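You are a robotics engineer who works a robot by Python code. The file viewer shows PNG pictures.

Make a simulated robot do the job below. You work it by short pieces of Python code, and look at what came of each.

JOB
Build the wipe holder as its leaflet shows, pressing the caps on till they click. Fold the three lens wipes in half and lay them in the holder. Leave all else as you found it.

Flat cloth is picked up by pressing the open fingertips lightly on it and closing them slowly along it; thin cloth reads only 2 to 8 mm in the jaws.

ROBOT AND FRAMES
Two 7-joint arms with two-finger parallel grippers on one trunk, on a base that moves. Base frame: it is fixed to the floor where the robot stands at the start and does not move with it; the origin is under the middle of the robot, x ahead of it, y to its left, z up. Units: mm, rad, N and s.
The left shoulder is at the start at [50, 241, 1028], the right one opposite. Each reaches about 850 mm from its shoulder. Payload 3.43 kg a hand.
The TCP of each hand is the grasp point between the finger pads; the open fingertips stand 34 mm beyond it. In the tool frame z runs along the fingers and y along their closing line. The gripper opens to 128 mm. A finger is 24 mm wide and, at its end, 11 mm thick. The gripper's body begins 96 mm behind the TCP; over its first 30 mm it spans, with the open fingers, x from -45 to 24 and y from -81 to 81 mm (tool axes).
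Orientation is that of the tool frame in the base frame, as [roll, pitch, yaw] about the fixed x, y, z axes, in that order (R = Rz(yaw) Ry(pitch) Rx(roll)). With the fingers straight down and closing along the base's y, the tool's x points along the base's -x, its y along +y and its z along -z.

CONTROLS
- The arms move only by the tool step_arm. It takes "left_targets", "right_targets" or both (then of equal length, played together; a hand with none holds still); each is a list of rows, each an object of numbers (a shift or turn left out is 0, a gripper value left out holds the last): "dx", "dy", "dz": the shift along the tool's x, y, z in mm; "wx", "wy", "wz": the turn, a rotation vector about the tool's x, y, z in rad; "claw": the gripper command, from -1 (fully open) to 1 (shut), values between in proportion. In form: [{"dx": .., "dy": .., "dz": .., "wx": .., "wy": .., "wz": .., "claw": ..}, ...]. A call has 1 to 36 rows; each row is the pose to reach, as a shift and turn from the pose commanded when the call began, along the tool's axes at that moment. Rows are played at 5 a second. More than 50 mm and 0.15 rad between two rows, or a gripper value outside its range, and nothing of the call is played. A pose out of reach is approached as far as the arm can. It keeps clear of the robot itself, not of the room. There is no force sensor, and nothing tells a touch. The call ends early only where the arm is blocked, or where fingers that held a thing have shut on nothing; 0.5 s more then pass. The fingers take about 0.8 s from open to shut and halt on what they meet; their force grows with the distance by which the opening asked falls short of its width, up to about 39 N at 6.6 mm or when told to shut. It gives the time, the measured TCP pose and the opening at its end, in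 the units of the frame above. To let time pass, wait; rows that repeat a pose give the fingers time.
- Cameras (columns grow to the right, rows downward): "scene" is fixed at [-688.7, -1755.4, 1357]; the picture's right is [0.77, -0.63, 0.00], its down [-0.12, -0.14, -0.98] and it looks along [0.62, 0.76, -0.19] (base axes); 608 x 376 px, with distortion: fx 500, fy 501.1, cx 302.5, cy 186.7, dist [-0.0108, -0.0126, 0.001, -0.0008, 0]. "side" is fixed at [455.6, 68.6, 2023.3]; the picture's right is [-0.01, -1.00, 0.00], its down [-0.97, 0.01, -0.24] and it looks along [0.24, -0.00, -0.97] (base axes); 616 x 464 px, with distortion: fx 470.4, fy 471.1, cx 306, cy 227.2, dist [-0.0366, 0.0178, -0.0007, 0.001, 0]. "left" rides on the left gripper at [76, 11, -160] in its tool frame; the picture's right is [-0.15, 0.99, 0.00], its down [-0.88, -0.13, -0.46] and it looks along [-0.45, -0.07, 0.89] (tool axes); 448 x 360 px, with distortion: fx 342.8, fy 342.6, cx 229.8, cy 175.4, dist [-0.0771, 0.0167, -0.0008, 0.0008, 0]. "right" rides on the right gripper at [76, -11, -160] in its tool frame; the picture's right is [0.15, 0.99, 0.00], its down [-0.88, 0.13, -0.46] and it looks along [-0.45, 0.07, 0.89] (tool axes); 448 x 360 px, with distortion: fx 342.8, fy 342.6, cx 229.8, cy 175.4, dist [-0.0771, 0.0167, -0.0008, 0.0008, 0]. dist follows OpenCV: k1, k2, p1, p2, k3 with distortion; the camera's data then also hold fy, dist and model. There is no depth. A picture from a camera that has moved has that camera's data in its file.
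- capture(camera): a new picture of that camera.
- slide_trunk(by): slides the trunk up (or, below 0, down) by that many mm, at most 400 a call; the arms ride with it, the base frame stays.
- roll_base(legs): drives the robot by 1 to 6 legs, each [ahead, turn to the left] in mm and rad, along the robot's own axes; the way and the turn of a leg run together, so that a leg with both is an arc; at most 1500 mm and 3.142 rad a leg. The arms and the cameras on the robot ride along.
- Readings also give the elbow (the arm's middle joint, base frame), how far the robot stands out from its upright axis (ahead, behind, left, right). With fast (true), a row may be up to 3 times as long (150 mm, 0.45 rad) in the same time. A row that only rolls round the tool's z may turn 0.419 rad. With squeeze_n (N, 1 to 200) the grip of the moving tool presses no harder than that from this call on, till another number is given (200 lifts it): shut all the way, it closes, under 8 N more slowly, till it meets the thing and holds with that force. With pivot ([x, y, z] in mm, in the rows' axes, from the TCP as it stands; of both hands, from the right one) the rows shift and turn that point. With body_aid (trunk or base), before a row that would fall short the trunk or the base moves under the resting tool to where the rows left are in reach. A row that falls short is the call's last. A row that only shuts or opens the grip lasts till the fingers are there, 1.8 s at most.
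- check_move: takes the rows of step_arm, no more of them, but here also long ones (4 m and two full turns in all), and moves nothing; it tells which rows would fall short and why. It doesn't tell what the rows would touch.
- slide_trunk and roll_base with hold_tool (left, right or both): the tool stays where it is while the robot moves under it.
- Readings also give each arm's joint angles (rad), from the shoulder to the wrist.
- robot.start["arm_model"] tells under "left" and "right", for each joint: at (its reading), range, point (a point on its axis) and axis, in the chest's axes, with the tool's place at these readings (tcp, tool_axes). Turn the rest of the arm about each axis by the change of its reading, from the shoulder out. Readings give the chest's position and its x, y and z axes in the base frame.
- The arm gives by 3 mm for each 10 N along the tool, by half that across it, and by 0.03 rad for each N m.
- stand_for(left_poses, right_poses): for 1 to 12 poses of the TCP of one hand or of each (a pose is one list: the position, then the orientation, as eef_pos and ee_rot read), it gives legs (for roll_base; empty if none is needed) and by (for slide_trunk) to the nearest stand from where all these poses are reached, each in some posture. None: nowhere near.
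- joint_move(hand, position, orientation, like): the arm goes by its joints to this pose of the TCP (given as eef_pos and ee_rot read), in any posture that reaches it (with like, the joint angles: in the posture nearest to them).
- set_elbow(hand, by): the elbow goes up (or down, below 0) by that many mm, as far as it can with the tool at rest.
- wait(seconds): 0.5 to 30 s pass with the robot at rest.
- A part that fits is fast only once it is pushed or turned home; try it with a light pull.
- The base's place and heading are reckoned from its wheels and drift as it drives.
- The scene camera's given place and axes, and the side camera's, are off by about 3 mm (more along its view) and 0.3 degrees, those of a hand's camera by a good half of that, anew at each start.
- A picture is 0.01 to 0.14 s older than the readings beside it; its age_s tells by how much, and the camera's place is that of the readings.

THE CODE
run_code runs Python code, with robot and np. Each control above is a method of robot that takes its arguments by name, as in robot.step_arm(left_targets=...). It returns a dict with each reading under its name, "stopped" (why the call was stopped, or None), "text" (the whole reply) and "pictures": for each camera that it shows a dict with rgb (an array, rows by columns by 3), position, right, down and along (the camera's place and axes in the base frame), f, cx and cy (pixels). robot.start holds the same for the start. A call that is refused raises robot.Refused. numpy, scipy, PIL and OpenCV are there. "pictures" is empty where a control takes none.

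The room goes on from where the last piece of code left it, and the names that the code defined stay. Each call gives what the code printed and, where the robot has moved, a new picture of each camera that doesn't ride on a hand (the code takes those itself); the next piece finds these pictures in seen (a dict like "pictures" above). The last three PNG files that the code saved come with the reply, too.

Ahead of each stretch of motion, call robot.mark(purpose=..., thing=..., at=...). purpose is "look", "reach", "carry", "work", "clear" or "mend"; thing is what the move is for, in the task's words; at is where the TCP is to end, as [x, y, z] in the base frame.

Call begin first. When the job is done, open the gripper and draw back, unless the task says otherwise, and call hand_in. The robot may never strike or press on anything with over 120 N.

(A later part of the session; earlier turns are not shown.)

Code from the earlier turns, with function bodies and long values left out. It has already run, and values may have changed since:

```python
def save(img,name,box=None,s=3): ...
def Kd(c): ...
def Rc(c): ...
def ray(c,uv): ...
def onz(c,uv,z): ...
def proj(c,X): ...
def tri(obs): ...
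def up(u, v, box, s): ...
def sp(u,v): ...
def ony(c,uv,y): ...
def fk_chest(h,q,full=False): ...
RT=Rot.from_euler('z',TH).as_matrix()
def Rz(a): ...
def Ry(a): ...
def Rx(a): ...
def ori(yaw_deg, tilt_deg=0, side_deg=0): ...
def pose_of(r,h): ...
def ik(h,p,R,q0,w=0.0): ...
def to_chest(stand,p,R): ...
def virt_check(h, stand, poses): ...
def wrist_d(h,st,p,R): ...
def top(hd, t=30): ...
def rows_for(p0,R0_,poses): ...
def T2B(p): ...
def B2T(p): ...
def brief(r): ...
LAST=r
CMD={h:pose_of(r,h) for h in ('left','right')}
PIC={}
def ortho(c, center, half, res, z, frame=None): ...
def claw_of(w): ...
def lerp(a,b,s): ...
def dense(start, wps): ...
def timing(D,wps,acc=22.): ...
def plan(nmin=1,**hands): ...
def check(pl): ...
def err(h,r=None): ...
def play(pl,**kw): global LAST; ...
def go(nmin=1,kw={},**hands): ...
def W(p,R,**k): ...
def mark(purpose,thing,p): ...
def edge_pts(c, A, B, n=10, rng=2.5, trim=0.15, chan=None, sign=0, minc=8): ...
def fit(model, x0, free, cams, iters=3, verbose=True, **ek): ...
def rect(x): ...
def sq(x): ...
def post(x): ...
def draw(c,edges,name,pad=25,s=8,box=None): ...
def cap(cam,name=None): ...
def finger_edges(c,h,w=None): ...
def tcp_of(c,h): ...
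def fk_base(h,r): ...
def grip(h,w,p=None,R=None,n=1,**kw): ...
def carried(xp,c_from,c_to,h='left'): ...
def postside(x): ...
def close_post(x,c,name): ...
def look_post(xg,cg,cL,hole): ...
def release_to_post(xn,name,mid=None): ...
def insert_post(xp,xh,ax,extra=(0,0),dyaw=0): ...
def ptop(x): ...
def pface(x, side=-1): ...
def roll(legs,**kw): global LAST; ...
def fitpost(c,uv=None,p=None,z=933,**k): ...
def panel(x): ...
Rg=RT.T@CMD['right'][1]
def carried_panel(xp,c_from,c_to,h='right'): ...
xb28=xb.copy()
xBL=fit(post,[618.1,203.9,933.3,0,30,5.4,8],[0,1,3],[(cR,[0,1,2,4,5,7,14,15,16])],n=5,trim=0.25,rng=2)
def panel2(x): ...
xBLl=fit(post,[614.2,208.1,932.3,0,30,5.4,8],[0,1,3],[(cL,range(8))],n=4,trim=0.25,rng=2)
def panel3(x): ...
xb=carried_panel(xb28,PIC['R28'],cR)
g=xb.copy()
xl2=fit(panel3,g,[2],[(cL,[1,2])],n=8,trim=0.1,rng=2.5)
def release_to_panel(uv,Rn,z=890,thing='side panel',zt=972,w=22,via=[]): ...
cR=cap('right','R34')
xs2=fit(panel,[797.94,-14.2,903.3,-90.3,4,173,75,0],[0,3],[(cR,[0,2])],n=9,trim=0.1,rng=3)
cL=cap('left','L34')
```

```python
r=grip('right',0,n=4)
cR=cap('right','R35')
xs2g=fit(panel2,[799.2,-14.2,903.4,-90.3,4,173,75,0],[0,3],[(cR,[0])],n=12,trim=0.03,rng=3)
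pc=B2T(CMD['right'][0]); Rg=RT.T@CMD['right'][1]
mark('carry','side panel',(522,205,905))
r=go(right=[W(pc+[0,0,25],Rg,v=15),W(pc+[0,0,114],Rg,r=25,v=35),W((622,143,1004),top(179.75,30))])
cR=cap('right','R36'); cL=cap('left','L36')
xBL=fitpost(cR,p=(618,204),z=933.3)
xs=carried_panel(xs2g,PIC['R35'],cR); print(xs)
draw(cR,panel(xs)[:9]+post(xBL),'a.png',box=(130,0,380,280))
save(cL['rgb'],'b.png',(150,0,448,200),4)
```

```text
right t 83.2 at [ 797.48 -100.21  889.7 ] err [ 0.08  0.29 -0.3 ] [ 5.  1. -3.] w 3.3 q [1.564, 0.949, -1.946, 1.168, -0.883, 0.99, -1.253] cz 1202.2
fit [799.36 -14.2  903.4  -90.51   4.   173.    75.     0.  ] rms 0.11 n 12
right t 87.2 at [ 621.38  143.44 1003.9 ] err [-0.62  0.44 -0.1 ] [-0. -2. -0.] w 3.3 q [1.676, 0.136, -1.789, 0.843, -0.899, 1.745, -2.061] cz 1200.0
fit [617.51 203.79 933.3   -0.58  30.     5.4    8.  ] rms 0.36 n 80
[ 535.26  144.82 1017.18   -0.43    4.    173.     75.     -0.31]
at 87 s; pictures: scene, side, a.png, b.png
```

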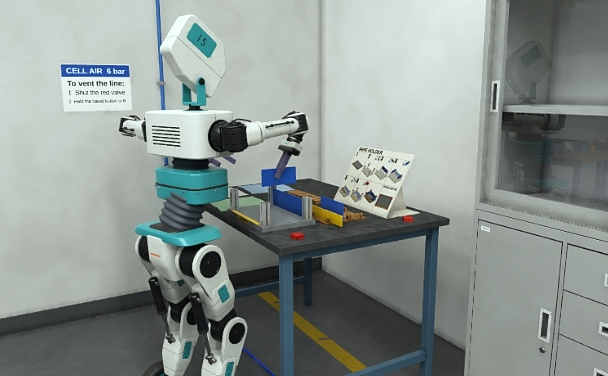

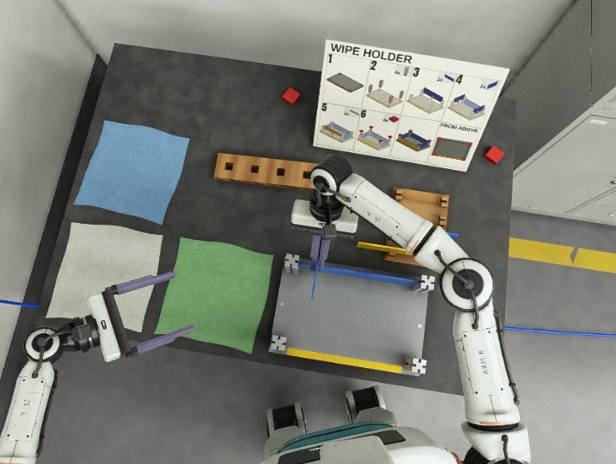

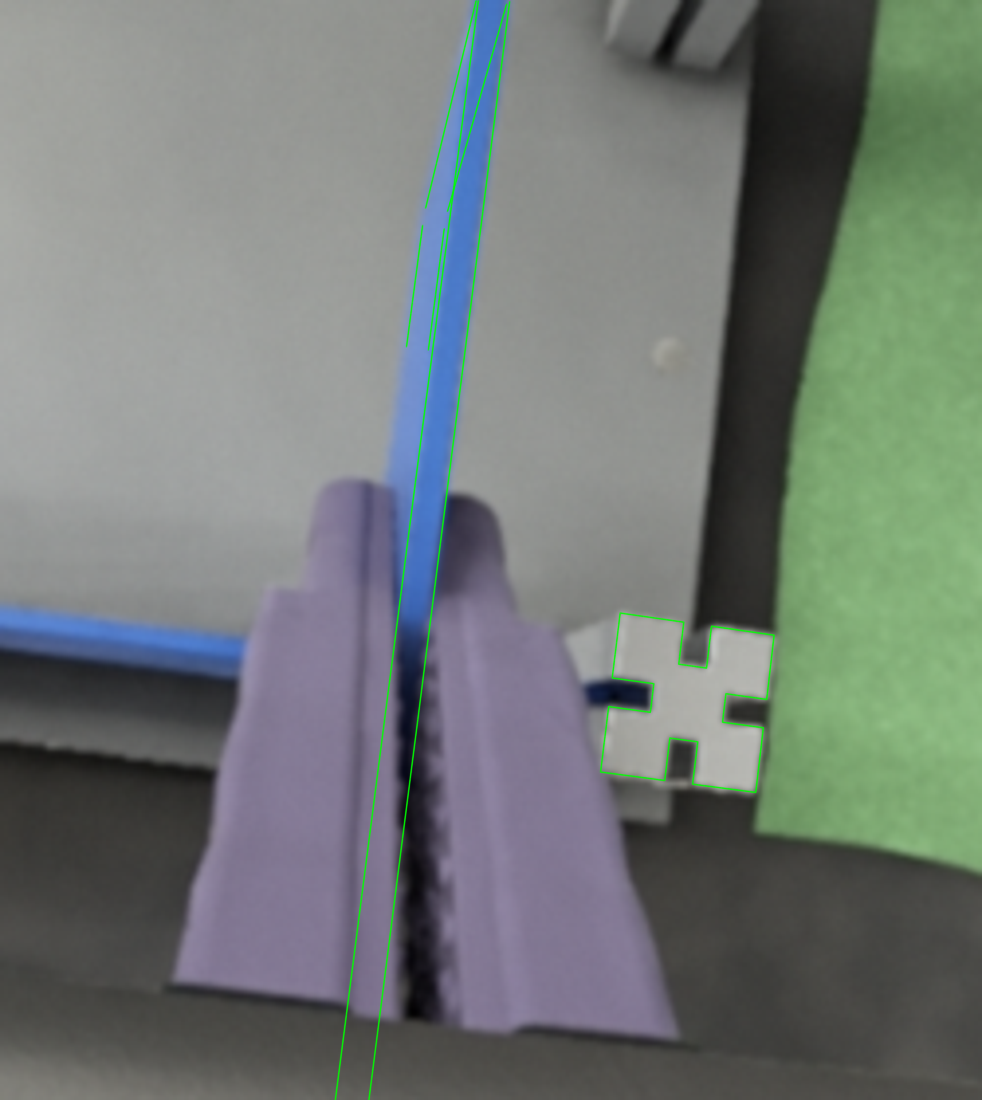

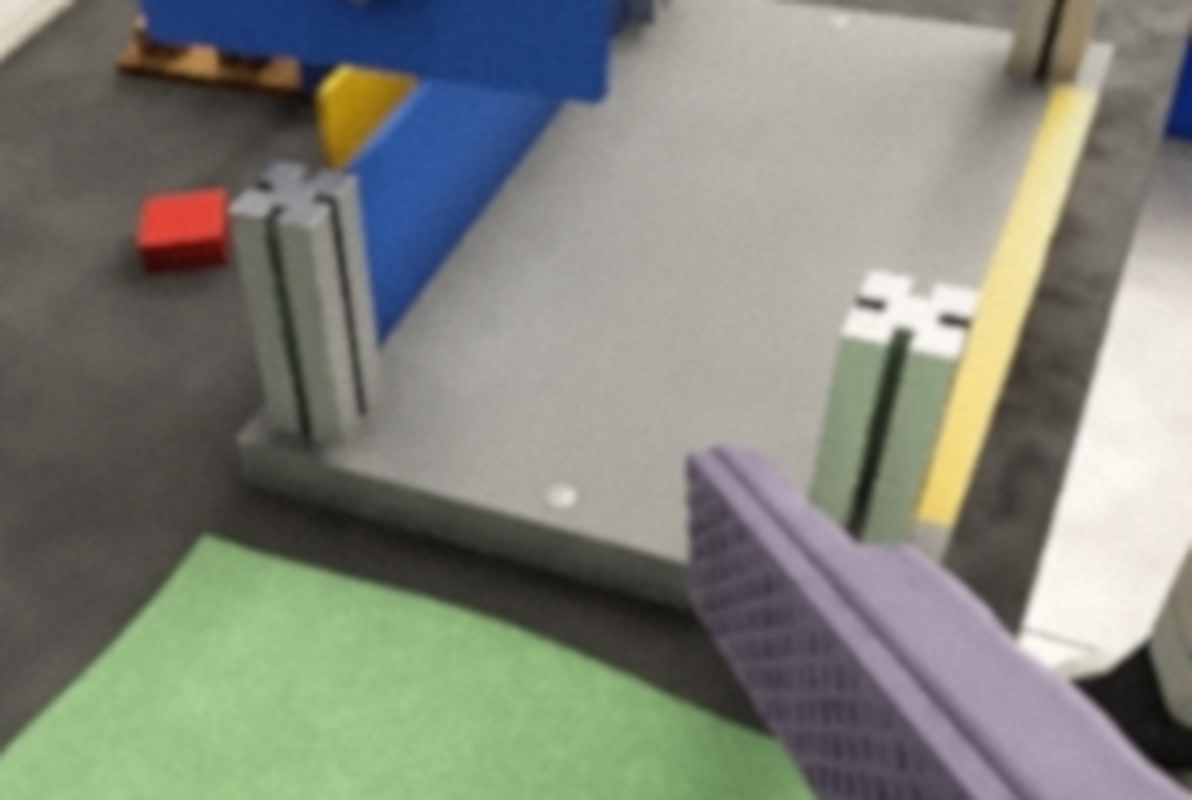

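```python
Rg=top(179.8,30)
r=go(right=[W((522.8,203.2,1000),Rg)])
cR=cap('right','R37'); cL=cap('left','L37')
xs=carried_panel(xs2g,PIC['R35'],cR); print(xs)
xFL=fit(post,[427.8,204.6,933.3,0,30,5.4,8],[0,1,3],[(cR,[1,2,3,5,6,7,17,18,19])],n=5,trim=0.25,rng=3)
def panel4(x): # bottom edge on the camera's side, top edge on the other
    u,v,z,a,t,Ln,H,dip=x[:8]; Q=Rz(np.radians(a))@Ry(np.radians(dip)); f=lambda s,y,d:np.array([u,v,z])+Q@[s,y,-d]
    return [(f(12,-t/2,H),f(52,-t/2,H)),(f(12,t/2,0),f(62,t/2,0)),(f(0,-t/2,30),f(0,-t/2,H-12))]
print('bottom'); fit(panel4,xs,[1],[(cR,[0])],n=12,trim=0.03,rng=2); print('top'); fit(panel4,xs,[1,3],[(cR,[1])],n=12,trim=0.03,rng=2)
draw(cR,panel(xs)[:9]+post(xFL),'a.png',box=(190,0,300,110),s=10)
xBLl=fit(post,[614.2,208.1,932.3,0,30,5.4,8],[0,1,3],[(PIC['L34'],range(8))],n=4,trim=0.25,rng=2)
xFLl=fit(post,[427.2,208.1,932.3,0,30,5.4,8],[0,1,3],[(PIC['L34'],range(8))],n=4,trim=0.25,rng=2)
g=xs.copy(); g[:3]+=xFLl[:3]-xFL[:3]
def panel5(x):
    u,v,z,a,t,Ln,H,dip=x[:8]; Q=Rz(np.radians(a))@Ry(np.radians(dip)); f=lambda s,y,d:np.array([u,v,z])+Q@[s,y,-d]
    return [(f(0,-t/2,H-50),f(0,-t/2,H-5)),(f(Ln,t/2,H-40),f(Ln,t/2,H-5)),(f(20,t/2,H),f(Ln-20,t/2,H))]
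gl=fit(panel5,g,[0,2,5],[(cL,None)],n=10,trim=0.05,rng=3)
draw(cL,panel5(gl)+post(xBLl)+post(xFLl),'b.png',pad=12,s=12)
```

```text
right t 88.5 at [ 522.78  203.53 1000.  ] err [-0.02  0.33  0.  ] [-0. -2. -3.] w 3.3 q [1.707, 0.063, -1.787, 1.11, -0.843, 1.553, -1.789] cz 1199.6
[ 436.59  204.95 1013.21   -0.53    4.    173.     75.     -0.35]
fit [427.03 204.25 933.3    0.93  30.     5.4    8.  ] rms 0.21 n 39
bottom
fit [ 436.59  204.28 1013.21   -0.53    4.    173.     75.     -0.35] rms 0.18 n 12
top
fit [ 436.59  204.79 1013.21   -0.46    4.    173.     75.     -0.35] rms 0.39 n 12
fit [614.   207.99 932.3   -1.25  30.     5.4    8.  ] rms 0.47 n 32
fit [427.15 207.84 932.3   -0.14  30.     5.4    8.  ] rms 0.3 n 32
fit [ 436.36  208.53 1014.26   -0.53    4.    170.28   75.     -0.35] rms 0.26 n 29
at 89 s; pictures: scene, side, a.png, b.png
```

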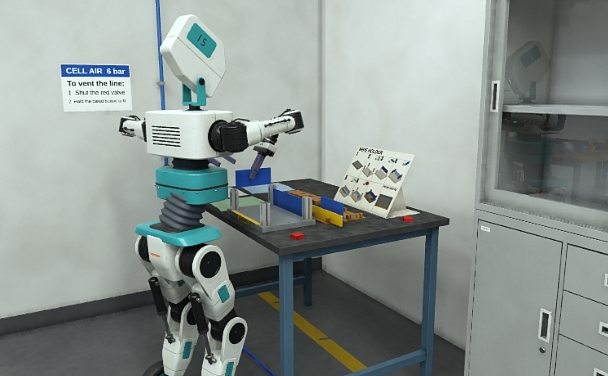

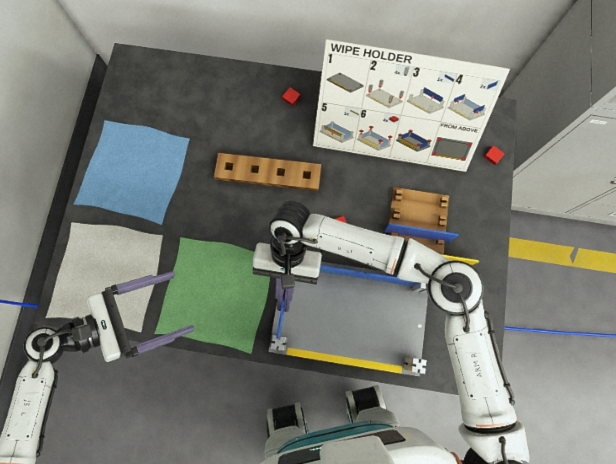

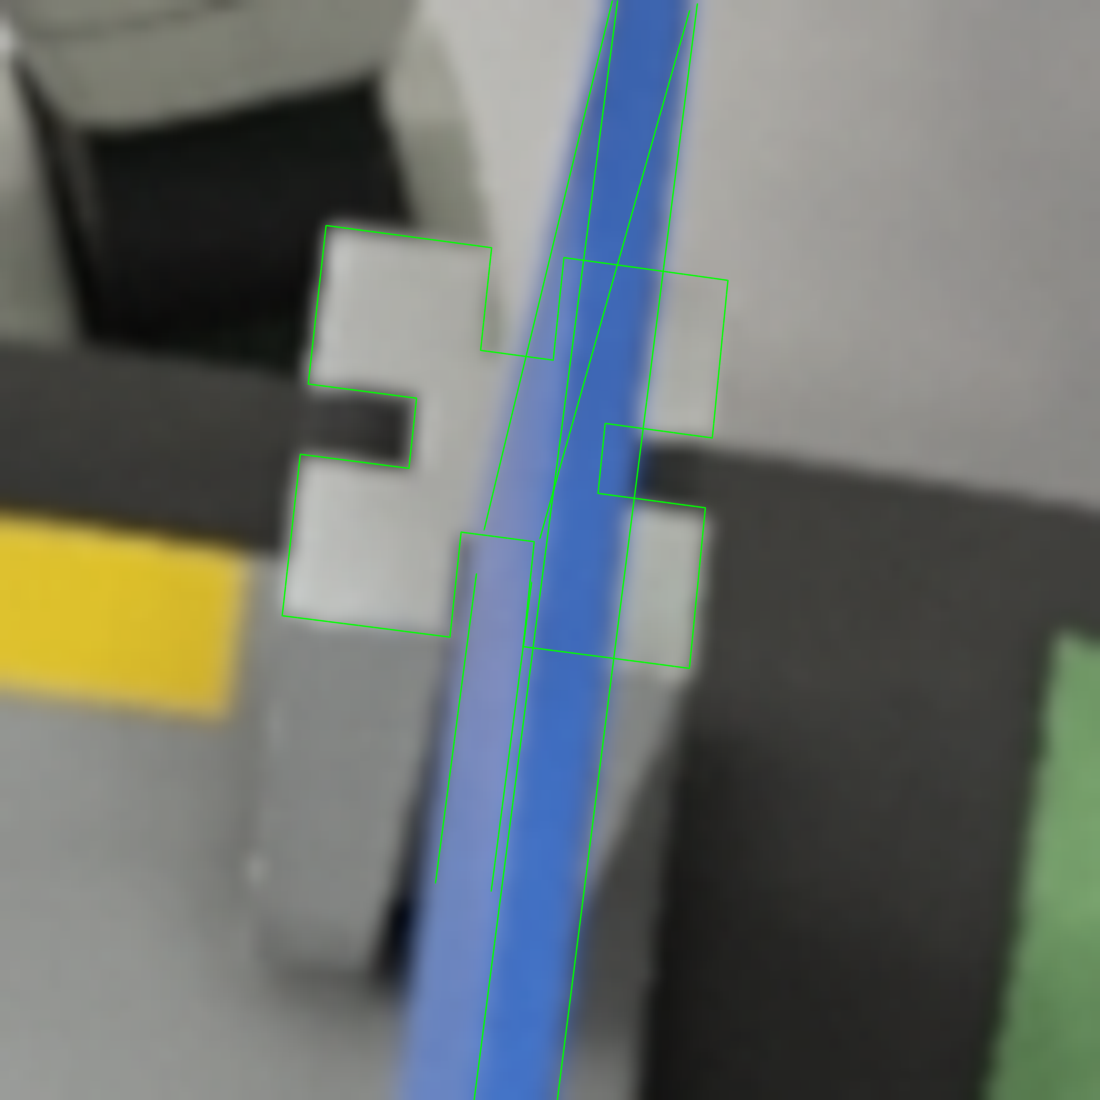

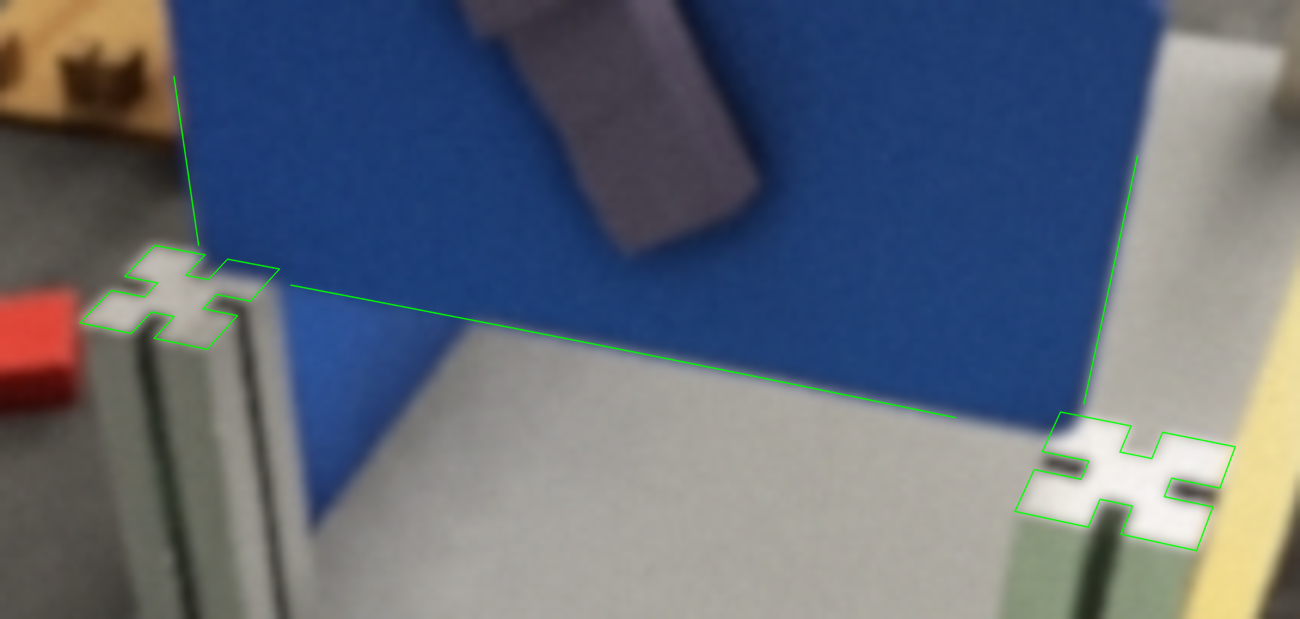

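```python
Rg=Ry(np.radians(0.25))@top(180.07,30)
mark('work','side panel',(521.9,203.6,905))
r=go(right=[W((521.9,203.6,998.5),Rg,v=4),W((521.9,203.6,989),Rg,v=4)])
cR=cap('right','R38'); cL=cap('left','L38')
xs=carried_panel(xs2g,PIC['R35'],cR); print(xs)
g=xs.copy(); g[:3]+=xFLl[:3]-xFL[:3]+[-0.3,0,2]; g[5]=170.3; print(g)
gl=fit(panel5,g,[0,2,7],[(cL,[0,2])],n=10,trim=0.05,rng=3)
draw(cL,panel5(gl)+post(xBLl)+post(xFLl),'b.png',pad=12,s=12)
```

```text
right t 89.5 at [521.58 204.65 988.7 ] err [-0.32  1.05 -0.3 ] [ 1. -4. -0.] w 3.3 q [1.686, 0.056, -1.794, 1.105, -0.855, 1.541, -1.803] cz 1199.6
[ 435.32  205.41 1001.96    0.01    4.    173.     75.     -0.27]
[ 435.15  209.   1002.96    0.01    4.    170.3    75.     -0.27]
fit [ 435.36  209.   1003.75    0.01    4.    170.3    75.      0.03] rms 0.13 n 19
at 90 s; pictures: scene, side, b.png
```

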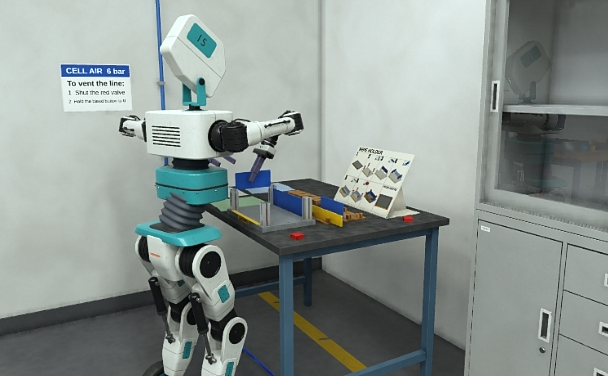

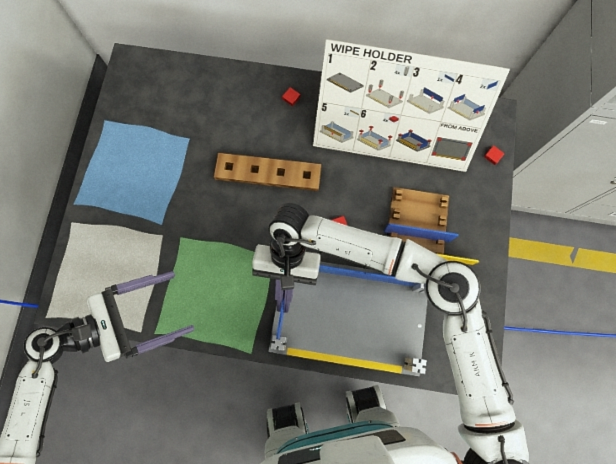

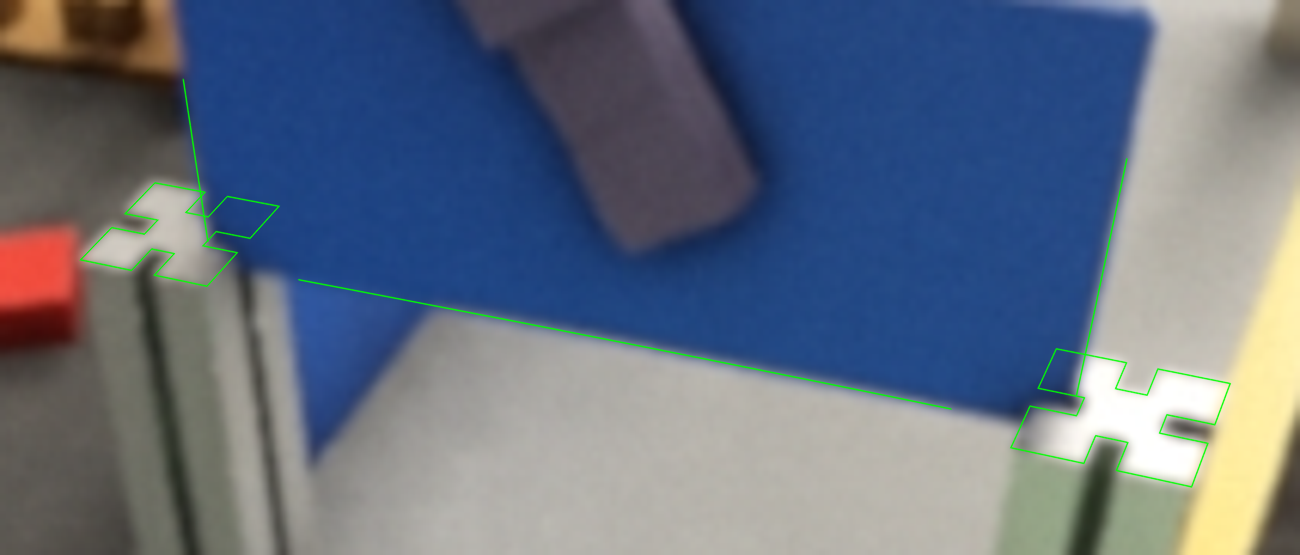

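```python
r=go(right=[W((521.9,203.2,912),Rg,v=14),W((521.9,203.2,902),Rg,v=5)])
cL=cap('left','L39'); cR=cap('right','R39')
save(cL['rgb'],'a.png',(150,0,448,200),4)
```

```text
right t 91.5 at [521.76 203.56 903.6 ] err [-0.14  0.36  1.6 ] [ 1.  1. -0.] w 3.3 q [1.531, 0.031, -1.847, 1.045, -0.942, 1.445, -1.874] cz 1199.8
at 92 s; pictures: scene, side, a.png
```

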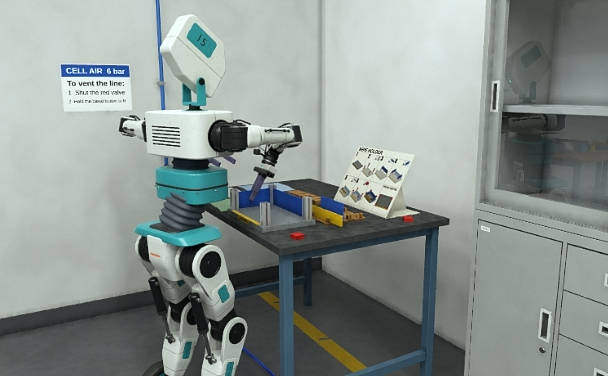

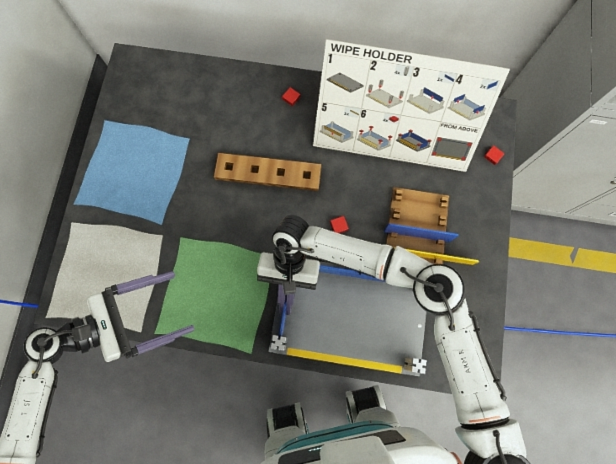

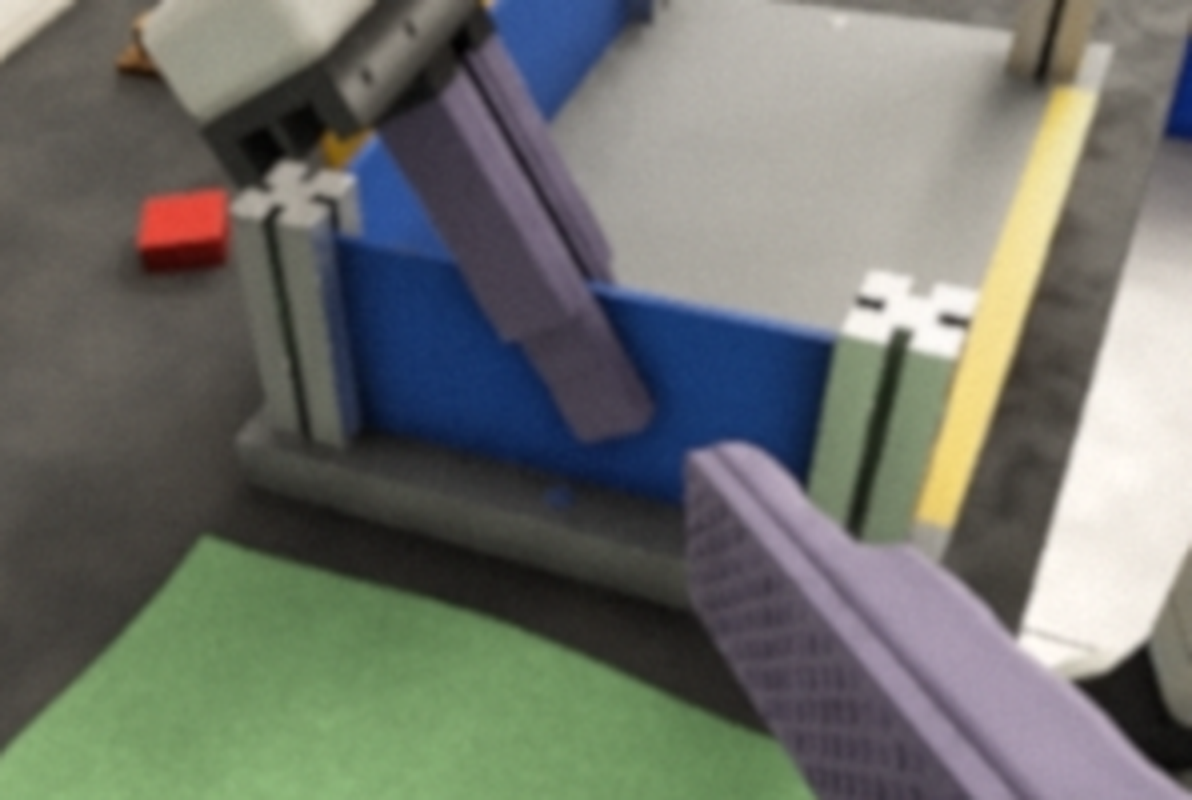

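```python
xs1=fit(panel,[747.3,-13.6,903.4,-90.3,4,173,75,0],[0,1,3],[(PIC['R34'],[0,1,5])],n=9,trim=0.1,rng=3)
release_to_panel((746.9,-99.8),top(89.7,30),zt=975)
cR=cap('right','R40')
xs1=fit(panel,[748.5,-13.4,903.4,-90.3,4,173,75,0],[0,3],[(cR,[0,2])],n=9,trim=0.1,rng=3)
pt=B2T(cR['right_pose'][0]); up_=xs1[0]+(xs1[1]-pt[1])*np.cos(np.radians(xs1[3])); print('panel u at the TCP',up_,'TCP',pt)
assert abs(up_-pt[0]-1.2)<2
pc=B2T(CMD['right'][0]); pc[0]+=up_-pt[0]-1.2
r=grip('right',0,p=pc,n=4)
cR=cap('right','R41')
xs1g=fit(panel2,xs1,[0,3],[(cR,[0])],n=12,trim=0.03,rng=3)
Rg=RT.T@CMD['right'][1]
mark('carry','side panel',(521.5,-117,905))
r=go(right=[W(pc+[0,0,25],Rg,v=15),W(pc+[0,0,116],Rg,r=22,v=35),W((690,-116.5,1004),top(180,30))])
cR=cap('right','R42')
xBR=fit(post,[616.3,-116.8,933.3,0,30,5.4,8],[0,1,3],[(cR,[1,2,3,5,6,7,17,18,19])],n=5,trim=0.25,rng=3)
xs=carried_panel(xs1g,PIC['R41'],cR); print(xs)
draw(cR,panel(xs)[:9]+post(xBR),'a.png',box=(170,0,320,150))
```

```text
fit [747.93 -12.42 903.4  -90.18   4.   173.    75.     0.  ] rms 0.11 n 23
right t 92.3 at [521.74 203.66 903.4 ] err [-0.16  0.46 -0.1 ] [ 1.  1. -0.] w 22.3 q [1.532, 0.033, -1.847, 1.047, -0.944, 1.445, -1.873] cz 1199.6
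right t 96.3 at [746.66 -99.57 889.8 ] err [-0.24  0.23 -0.2 ] [1. 5. 1.] w 22.3 q [1.649, 1.08, -2.028, 1.457, -0.977, 0.892, -1.11] cz 1200.5
fit [749.37 -13.4  903.4  -90.24   4.   173.    75.     0.  ] rms 0.09 n 15
panel u at the TCP 749.0027246774939 TCP [746.66 -99.57 889.8 ]
right t 97.2 at [747.94 -99.36 889.9 ] err [-0.1   0.44 -0.1 ] [ 1.  3. -0.] w 3.3 q [1.648, 1.077, -2.026, 1.452, -0.977, 0.894, -1.114] cz 1200.5
fit [749.65 -13.4  903.4  -90.36   4.   173.    75.     0.  ] rms 0.11 n 12
right t 101.1 at [ 689.26 -116.38 1003.6 ] err [-0.74  0.12 -0.4 ] [-0.  0.  2.] w 3.3 q [1.759, 0.75, -1.894, 1.133, -1.016, 1.852, -2.402] cz 1199.9
fit [ 616.1  -116.2   933.3    -0.17   30.      5.4     8.  ] rms 0.22 n 43
[ 603.22 -115.63 1017.16    0.1     4.    173.     75.      0.01]
at 101 s; pictures: scene, side, a.png
```

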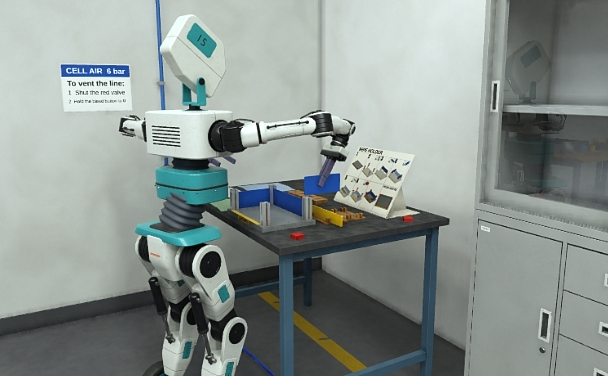

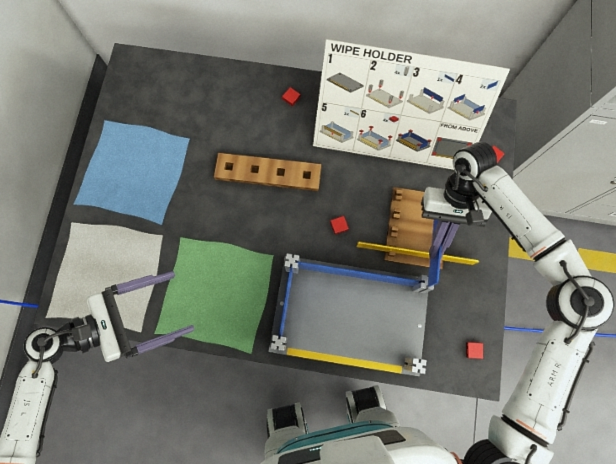

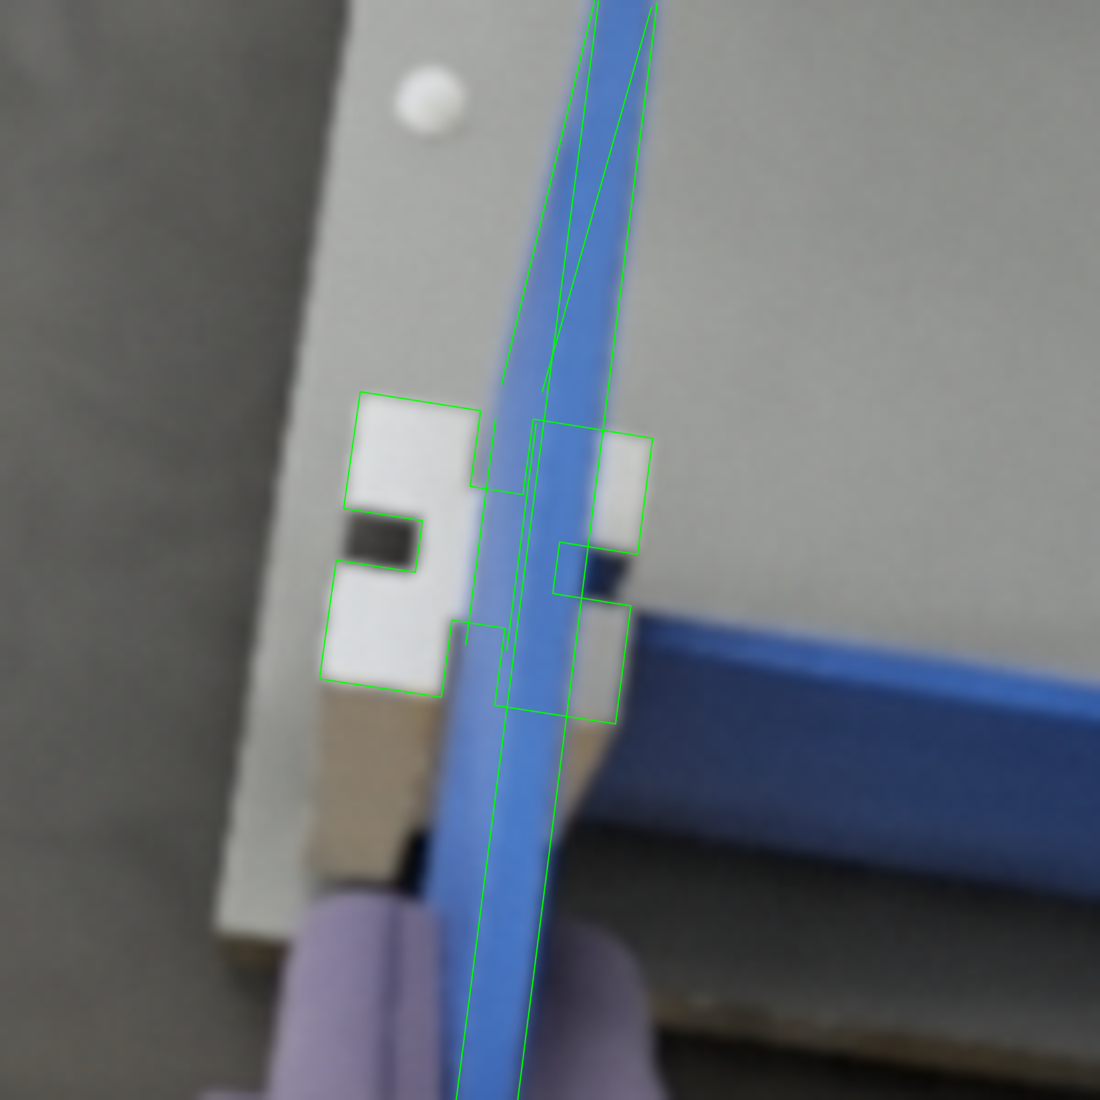

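```python
Rg=top(179.75,30)
r=go(right=[W((521.3,-116.4,1000),Rg)])
cR=cap('right','R43')
xs=carried_panel(xs1g,PIC['R41'],cR); print(xs)
xFR=fit(post,[425.9,-115.4,933.3,0,30,5.4,8],[0,1,3],[(cR,[1,2,3,5,6,7,17,18,19])],n=5,trim=0.25,rng=3)
print('bottom'); fit(panel4,xs,[1],[(cR,[0])],n=12,trim=0.03,rng=2); print('top'); fit(panel4,xs,[1,3],[(cR,[1])],n=12,trim=0.03,rng=2)
draw(cR,panel(xs)[:9]+post(xFR),'a.png',box=(190,0,300,110),s=10)
for n,xx in (('R36',carried_panel(xs2g,PIC['R35'],PIC['R36'])),('R42',carried_panel(xs1g,PIC['R41'],PIC['R42']))):
    print(n,xx[:2]); y=fit(panel4,xx,[1],[(PIC[n],[0])],n=12,trim=0.03,rng=2); fit(panel4,y,[0],[(PIC[n],[2])],n=14,trim=0.03,rng=2)
```

```text
right t 102.7 at [ 521.31 -115.78  999.8 ] err [ 0.01  0.62 -0.2 ] [-0.  0.  5.] w 3.3 q [1.88, 1.084, -1.93, 1.969, -0.981, 1.628, -1.943] cz 1199.1
[ 435.34 -114.85 1013.25   -0.04    4.    173.     75.     -0.  ]
fit [ 426.44 -115.29  933.3    -0.66   30.      5.4     8.  ] rms 0.18 n 43
bottom
fit [ 435.34 -115.45 1013.25   -0.04    4.    173.     75.     -0.  ] rms 0.22 n 12
top
fit [ 435.34 -114.94 1013.25   -0.03    4.    173.     75.     -0.  ] rms 0.33 n 12
R36 [535.26 144.82]
fit [ 535.26  144.28 1017.18   -0.43    4.    173.     75.     -0.31] rms 0.21 n 12
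fit [ 535.65  144.28 1017.18   -0.43    4.    173.     75.     -0.31] rms 0.15 n 14
R42 [ 603.22 -115.63]
fit [ 603.22 -116.35 1017.16    0.1     4.    173.     75.      0.01] rms 0.85 n 12
fit [ 608.27 -116.35 1017.16    0.1     4.    173.     75.      0.01] rms 0.08 n 14
at 103 s; pictures: scene, side, a.png
```

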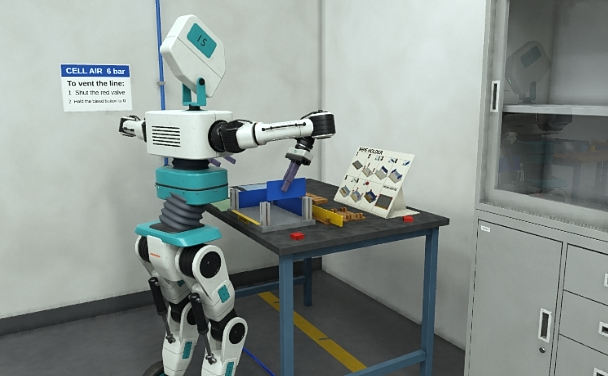

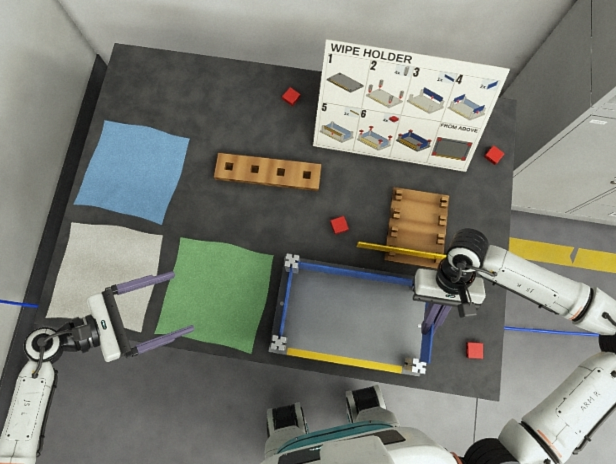

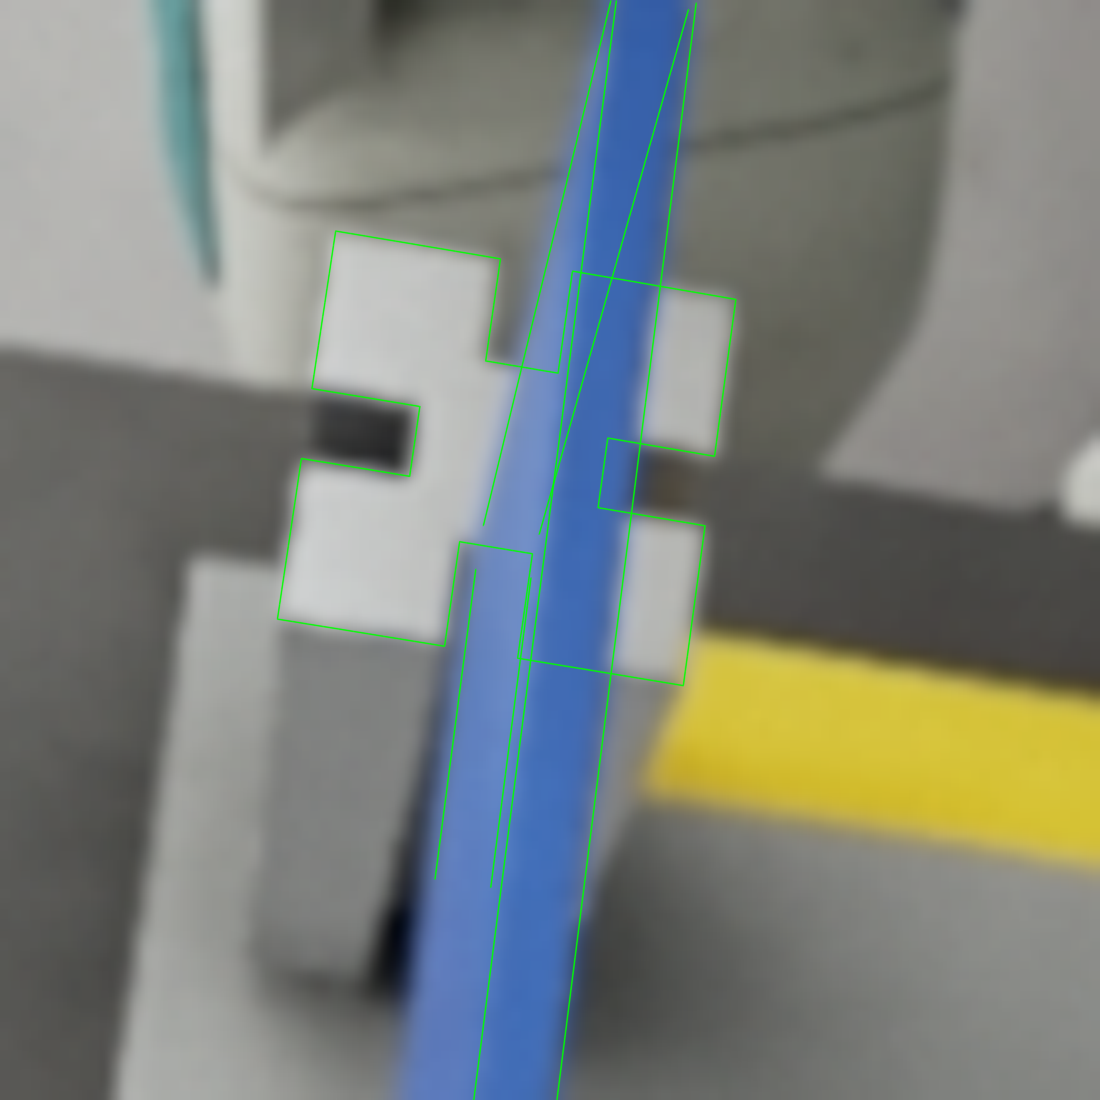

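```python
Rg=top(179.55,30)
mark('work','side panel',(521.1,-116.8,904))
r=go(right=[W((521.1,-116.8,998.5),Rg,v=4),W((521.1,-116.8,989),Rg,v=4)])
cR=cap('right','R44')
xs=carried_panel(xs1g,PIC['R41'],cR); print(xs)
fit(post,xFR,[0,1,3],[(cR,[1,2,3,5,6,7,17,18,19])],n=5,trim=0.25,rng=3)
a=np.hstack([np.asarray(PIC[n]['rgb'])[0:130,205:275] for n in ('R43','R44')]); save(a,'a.png',None,8)
```

```text
right t 103.8 at [ 520.7  -116.39  989.1 ] err [-0.4   0.41  0.1 ] [-0.  0. -1.] w 3.3 q [1.857, 1.087, -1.937, 1.972, -1.0, 1.606, -1.944] cz 1199.1
[ 434.35 -114.92 1002.72   -0.49    4.    173.     75.      0.04]
fit [ 426.07 -115.45  933.3    -0.53   30.      5.4     8.  ] rms 0.19 n 43
at 104 s; pictures: scene, side, a.png
```

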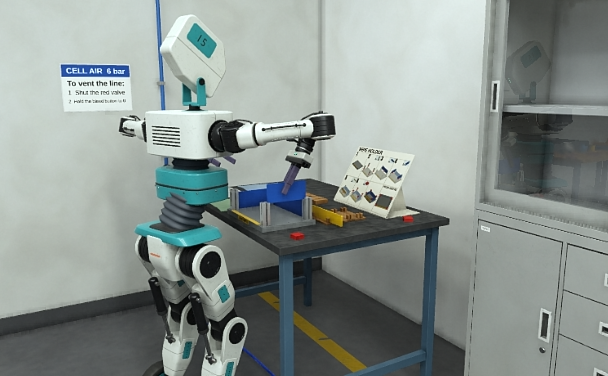

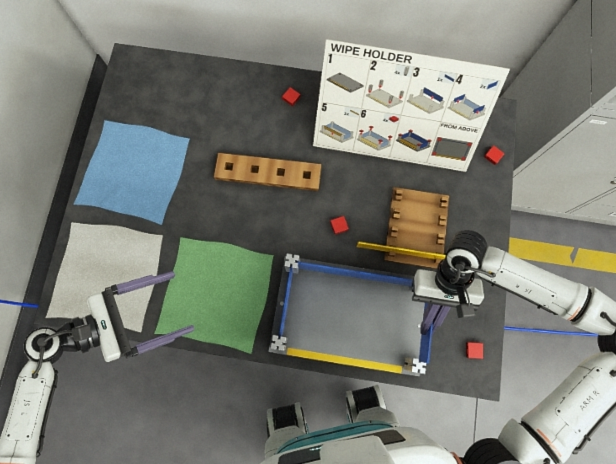

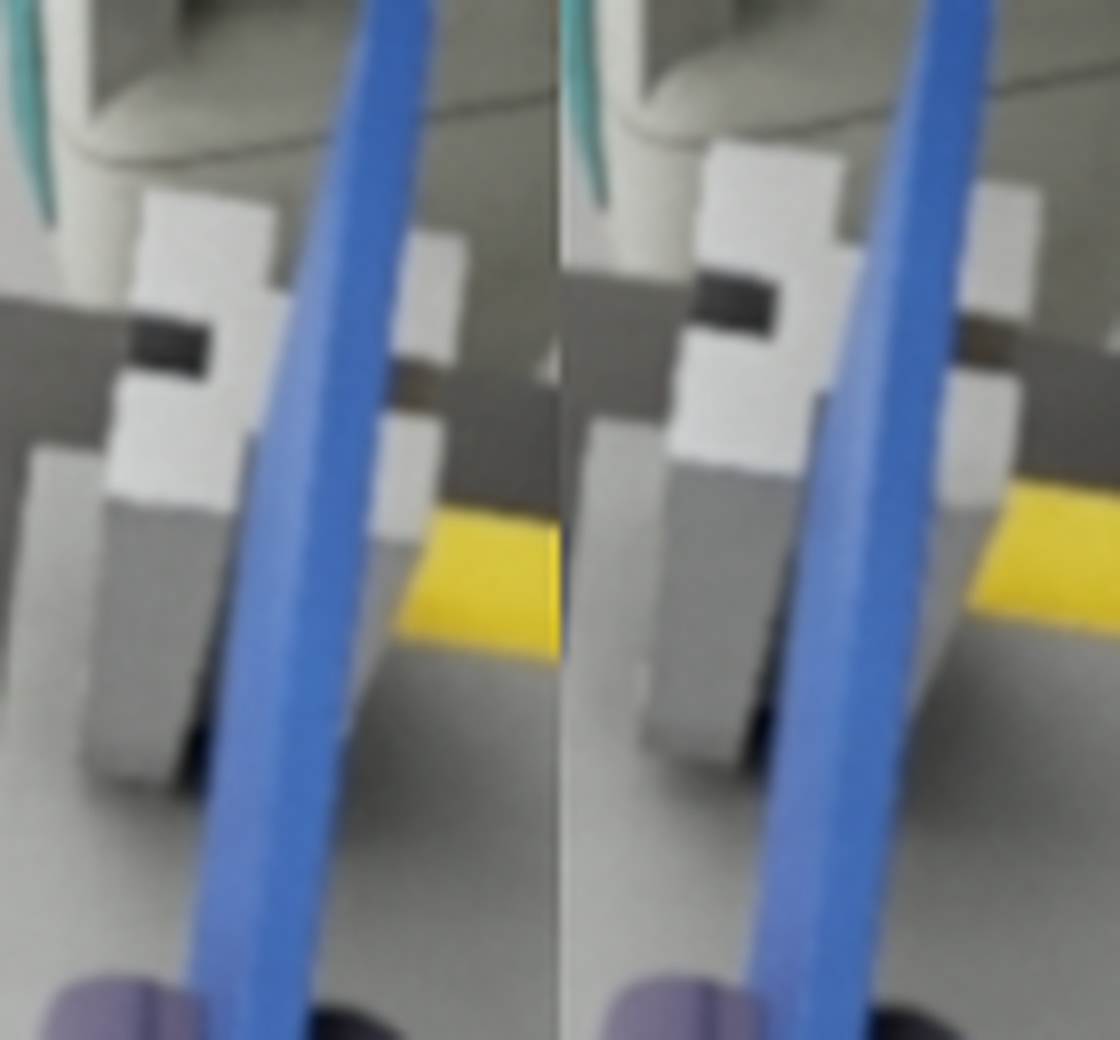

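```python
r=go(right=[W((521.3,-116.8,970),Rg,v=10)])
e=err('right')
if e[0][2]<1 and np.abs(e[1]).max()<9:
    r=go(right=[W((521.3,-116.8,912),Rg,v=14),W((521.3,-116.8,902),Rg,v=5)])
st=(*B2T(LAST['chest position'])[:2],20.85,1200)
for off,t in ((0,0),(0,15),(0,20),(25,20),(25,30),(55,25),(55,30),(70,30)):
    print(off,t,virt_check('right',st,[((521,-116,990),top(180,30)),((620,-100,990),top(135,t)),((697,-100+off,970),top(90,t)),((697,-100+off,868),top(90,t)),((697,-100+off,985),top(90,t)),((500,30+off,985),top(90,t)),((426.5,44+off,980),top(90,t)),((426.5,44+off,882),top(90,t))]))
```

```text
right t 104.7 at [ 520.49 -116.33  970.2 ] err [-0.81  0.47  0.2 ] [-0.  0. -1.] w 3.3 q [1.815, 1.084, -1.95, 1.97, -1.035, 1.567, -1.958] cz 1199.1
right t 106.4 at [ 521.26 -116.7   903.8 ] err [-0.04  0.1   1.8 ] [-1.  0. -0.] w 3.3 q [1.698, 1.042, -2.032, 1.923, -1.133, 1.422, -2.019] cz 1199.4
0 0 every row is in reach
0 15 every row is in reach
0 20 right hand would fall short: row 7, 8 (row 7: joint 4 at its end (1 is at the shoulder); short by 11.0 mm and 0.0 rad; another posture of the arm reaches the last pose; with body_aid the robot looks for a place from which the rows are in reach)
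25 20 every row is in reach
25 30 right hand would fall short: row 7, 8 (row 7: joint 4 at its end (1 is at the shoulder); short by 27.0 mm and 0.0 rad; another posture of the arm reaches the last pose; with body_aid the robot looks for a place from which the rows are in reach)
55 25 every row is in reach
55 30 every row is in reach
70 30 every row is in reach
at 106 s; pictures: scene, side
```

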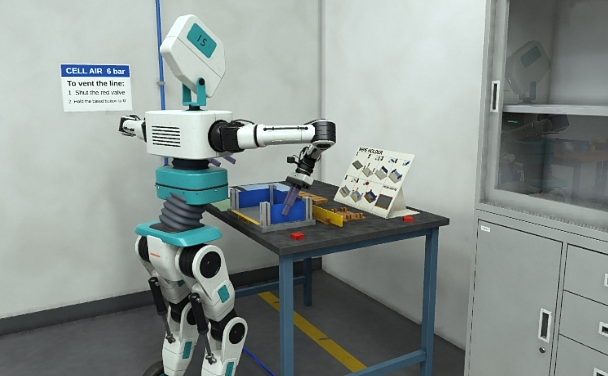

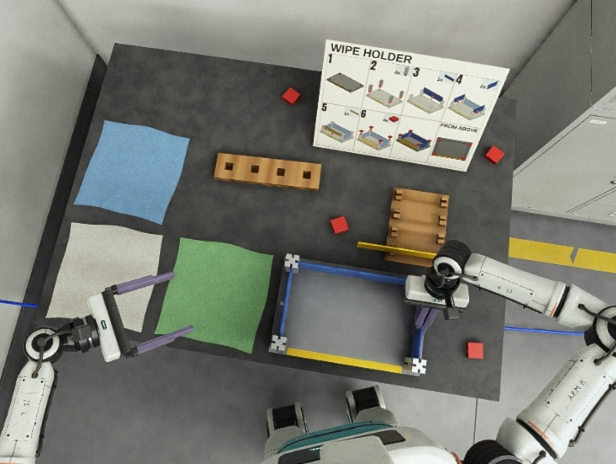

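```python
cR=cap('right','R45'); save(cR['rgb'],'b.png',(130,0,350,160),5)
release_to_panel((696.6,-99.6),top(89.75,15),z=870,thing='side panel',zt=975)
robot.mark(purpose='reach',thing='front panel',at=[float(x) for x in T2B((696.6,-99.6,870))])
cR=cap('right','R46')
def panel6(x):
    u,v,z,a,t,Ln,H,dip=x[:8]; Q=Rz(np.radians(a))@Ry(np.radians(dip)); f=lambda s,y,d:np.array([u,v,z])+Q@[s,y,-d]
    return [(f(95,t/2,0),f(135,t/2,0)),(f(135,t/2,0),f(200,t/2,0)),(f(85,-t/2,H),f(125,-t/2,H))]
xy=fit(panel6,[698.3,52,873.4,-90.25,4,303,45,0],[0,3],[(cR,[0,1])],n=9,trim=0.05,rng=3)
draw(cR,panel6(xy),'a.png',box=(130,0,330,280))
pt=B2T(cR['right_pose'][0]); up_=xy[0]+(xy[1]-pt[1])*np.cos(np.radians(xy[3])); print('panel u at the TCP',up_,'TCP',pt)
```

```text
right t 107.4 at [ 520.55 -116.11  903.4 ] err [-0.75  0.69 -0.1 ] [-1.  0. -0.] w 22.3 q [1.698, 1.042, -2.032, 1.927, -1.134, 1.421, -2.014] cz 1199.2
right t 111.7 at [696.03 -99.42 870.2 ] err [-0.57  0.18  0.2 ] [2. 3. 2.] w 22.3 q [1.737, 1.049, -2.119, 1.7, -1.356, 0.949, -0.672] cz 1199.2
fit [699.71  52.   873.4  -90.34   4.   303.    45.     0.  ] rms 0.1 n 18
panel u at the TCP 698.8132783925155 TCP [696.03 -99.42 870.2 ]
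at 112 s; pictures: scene, side, b.png, a.png
```

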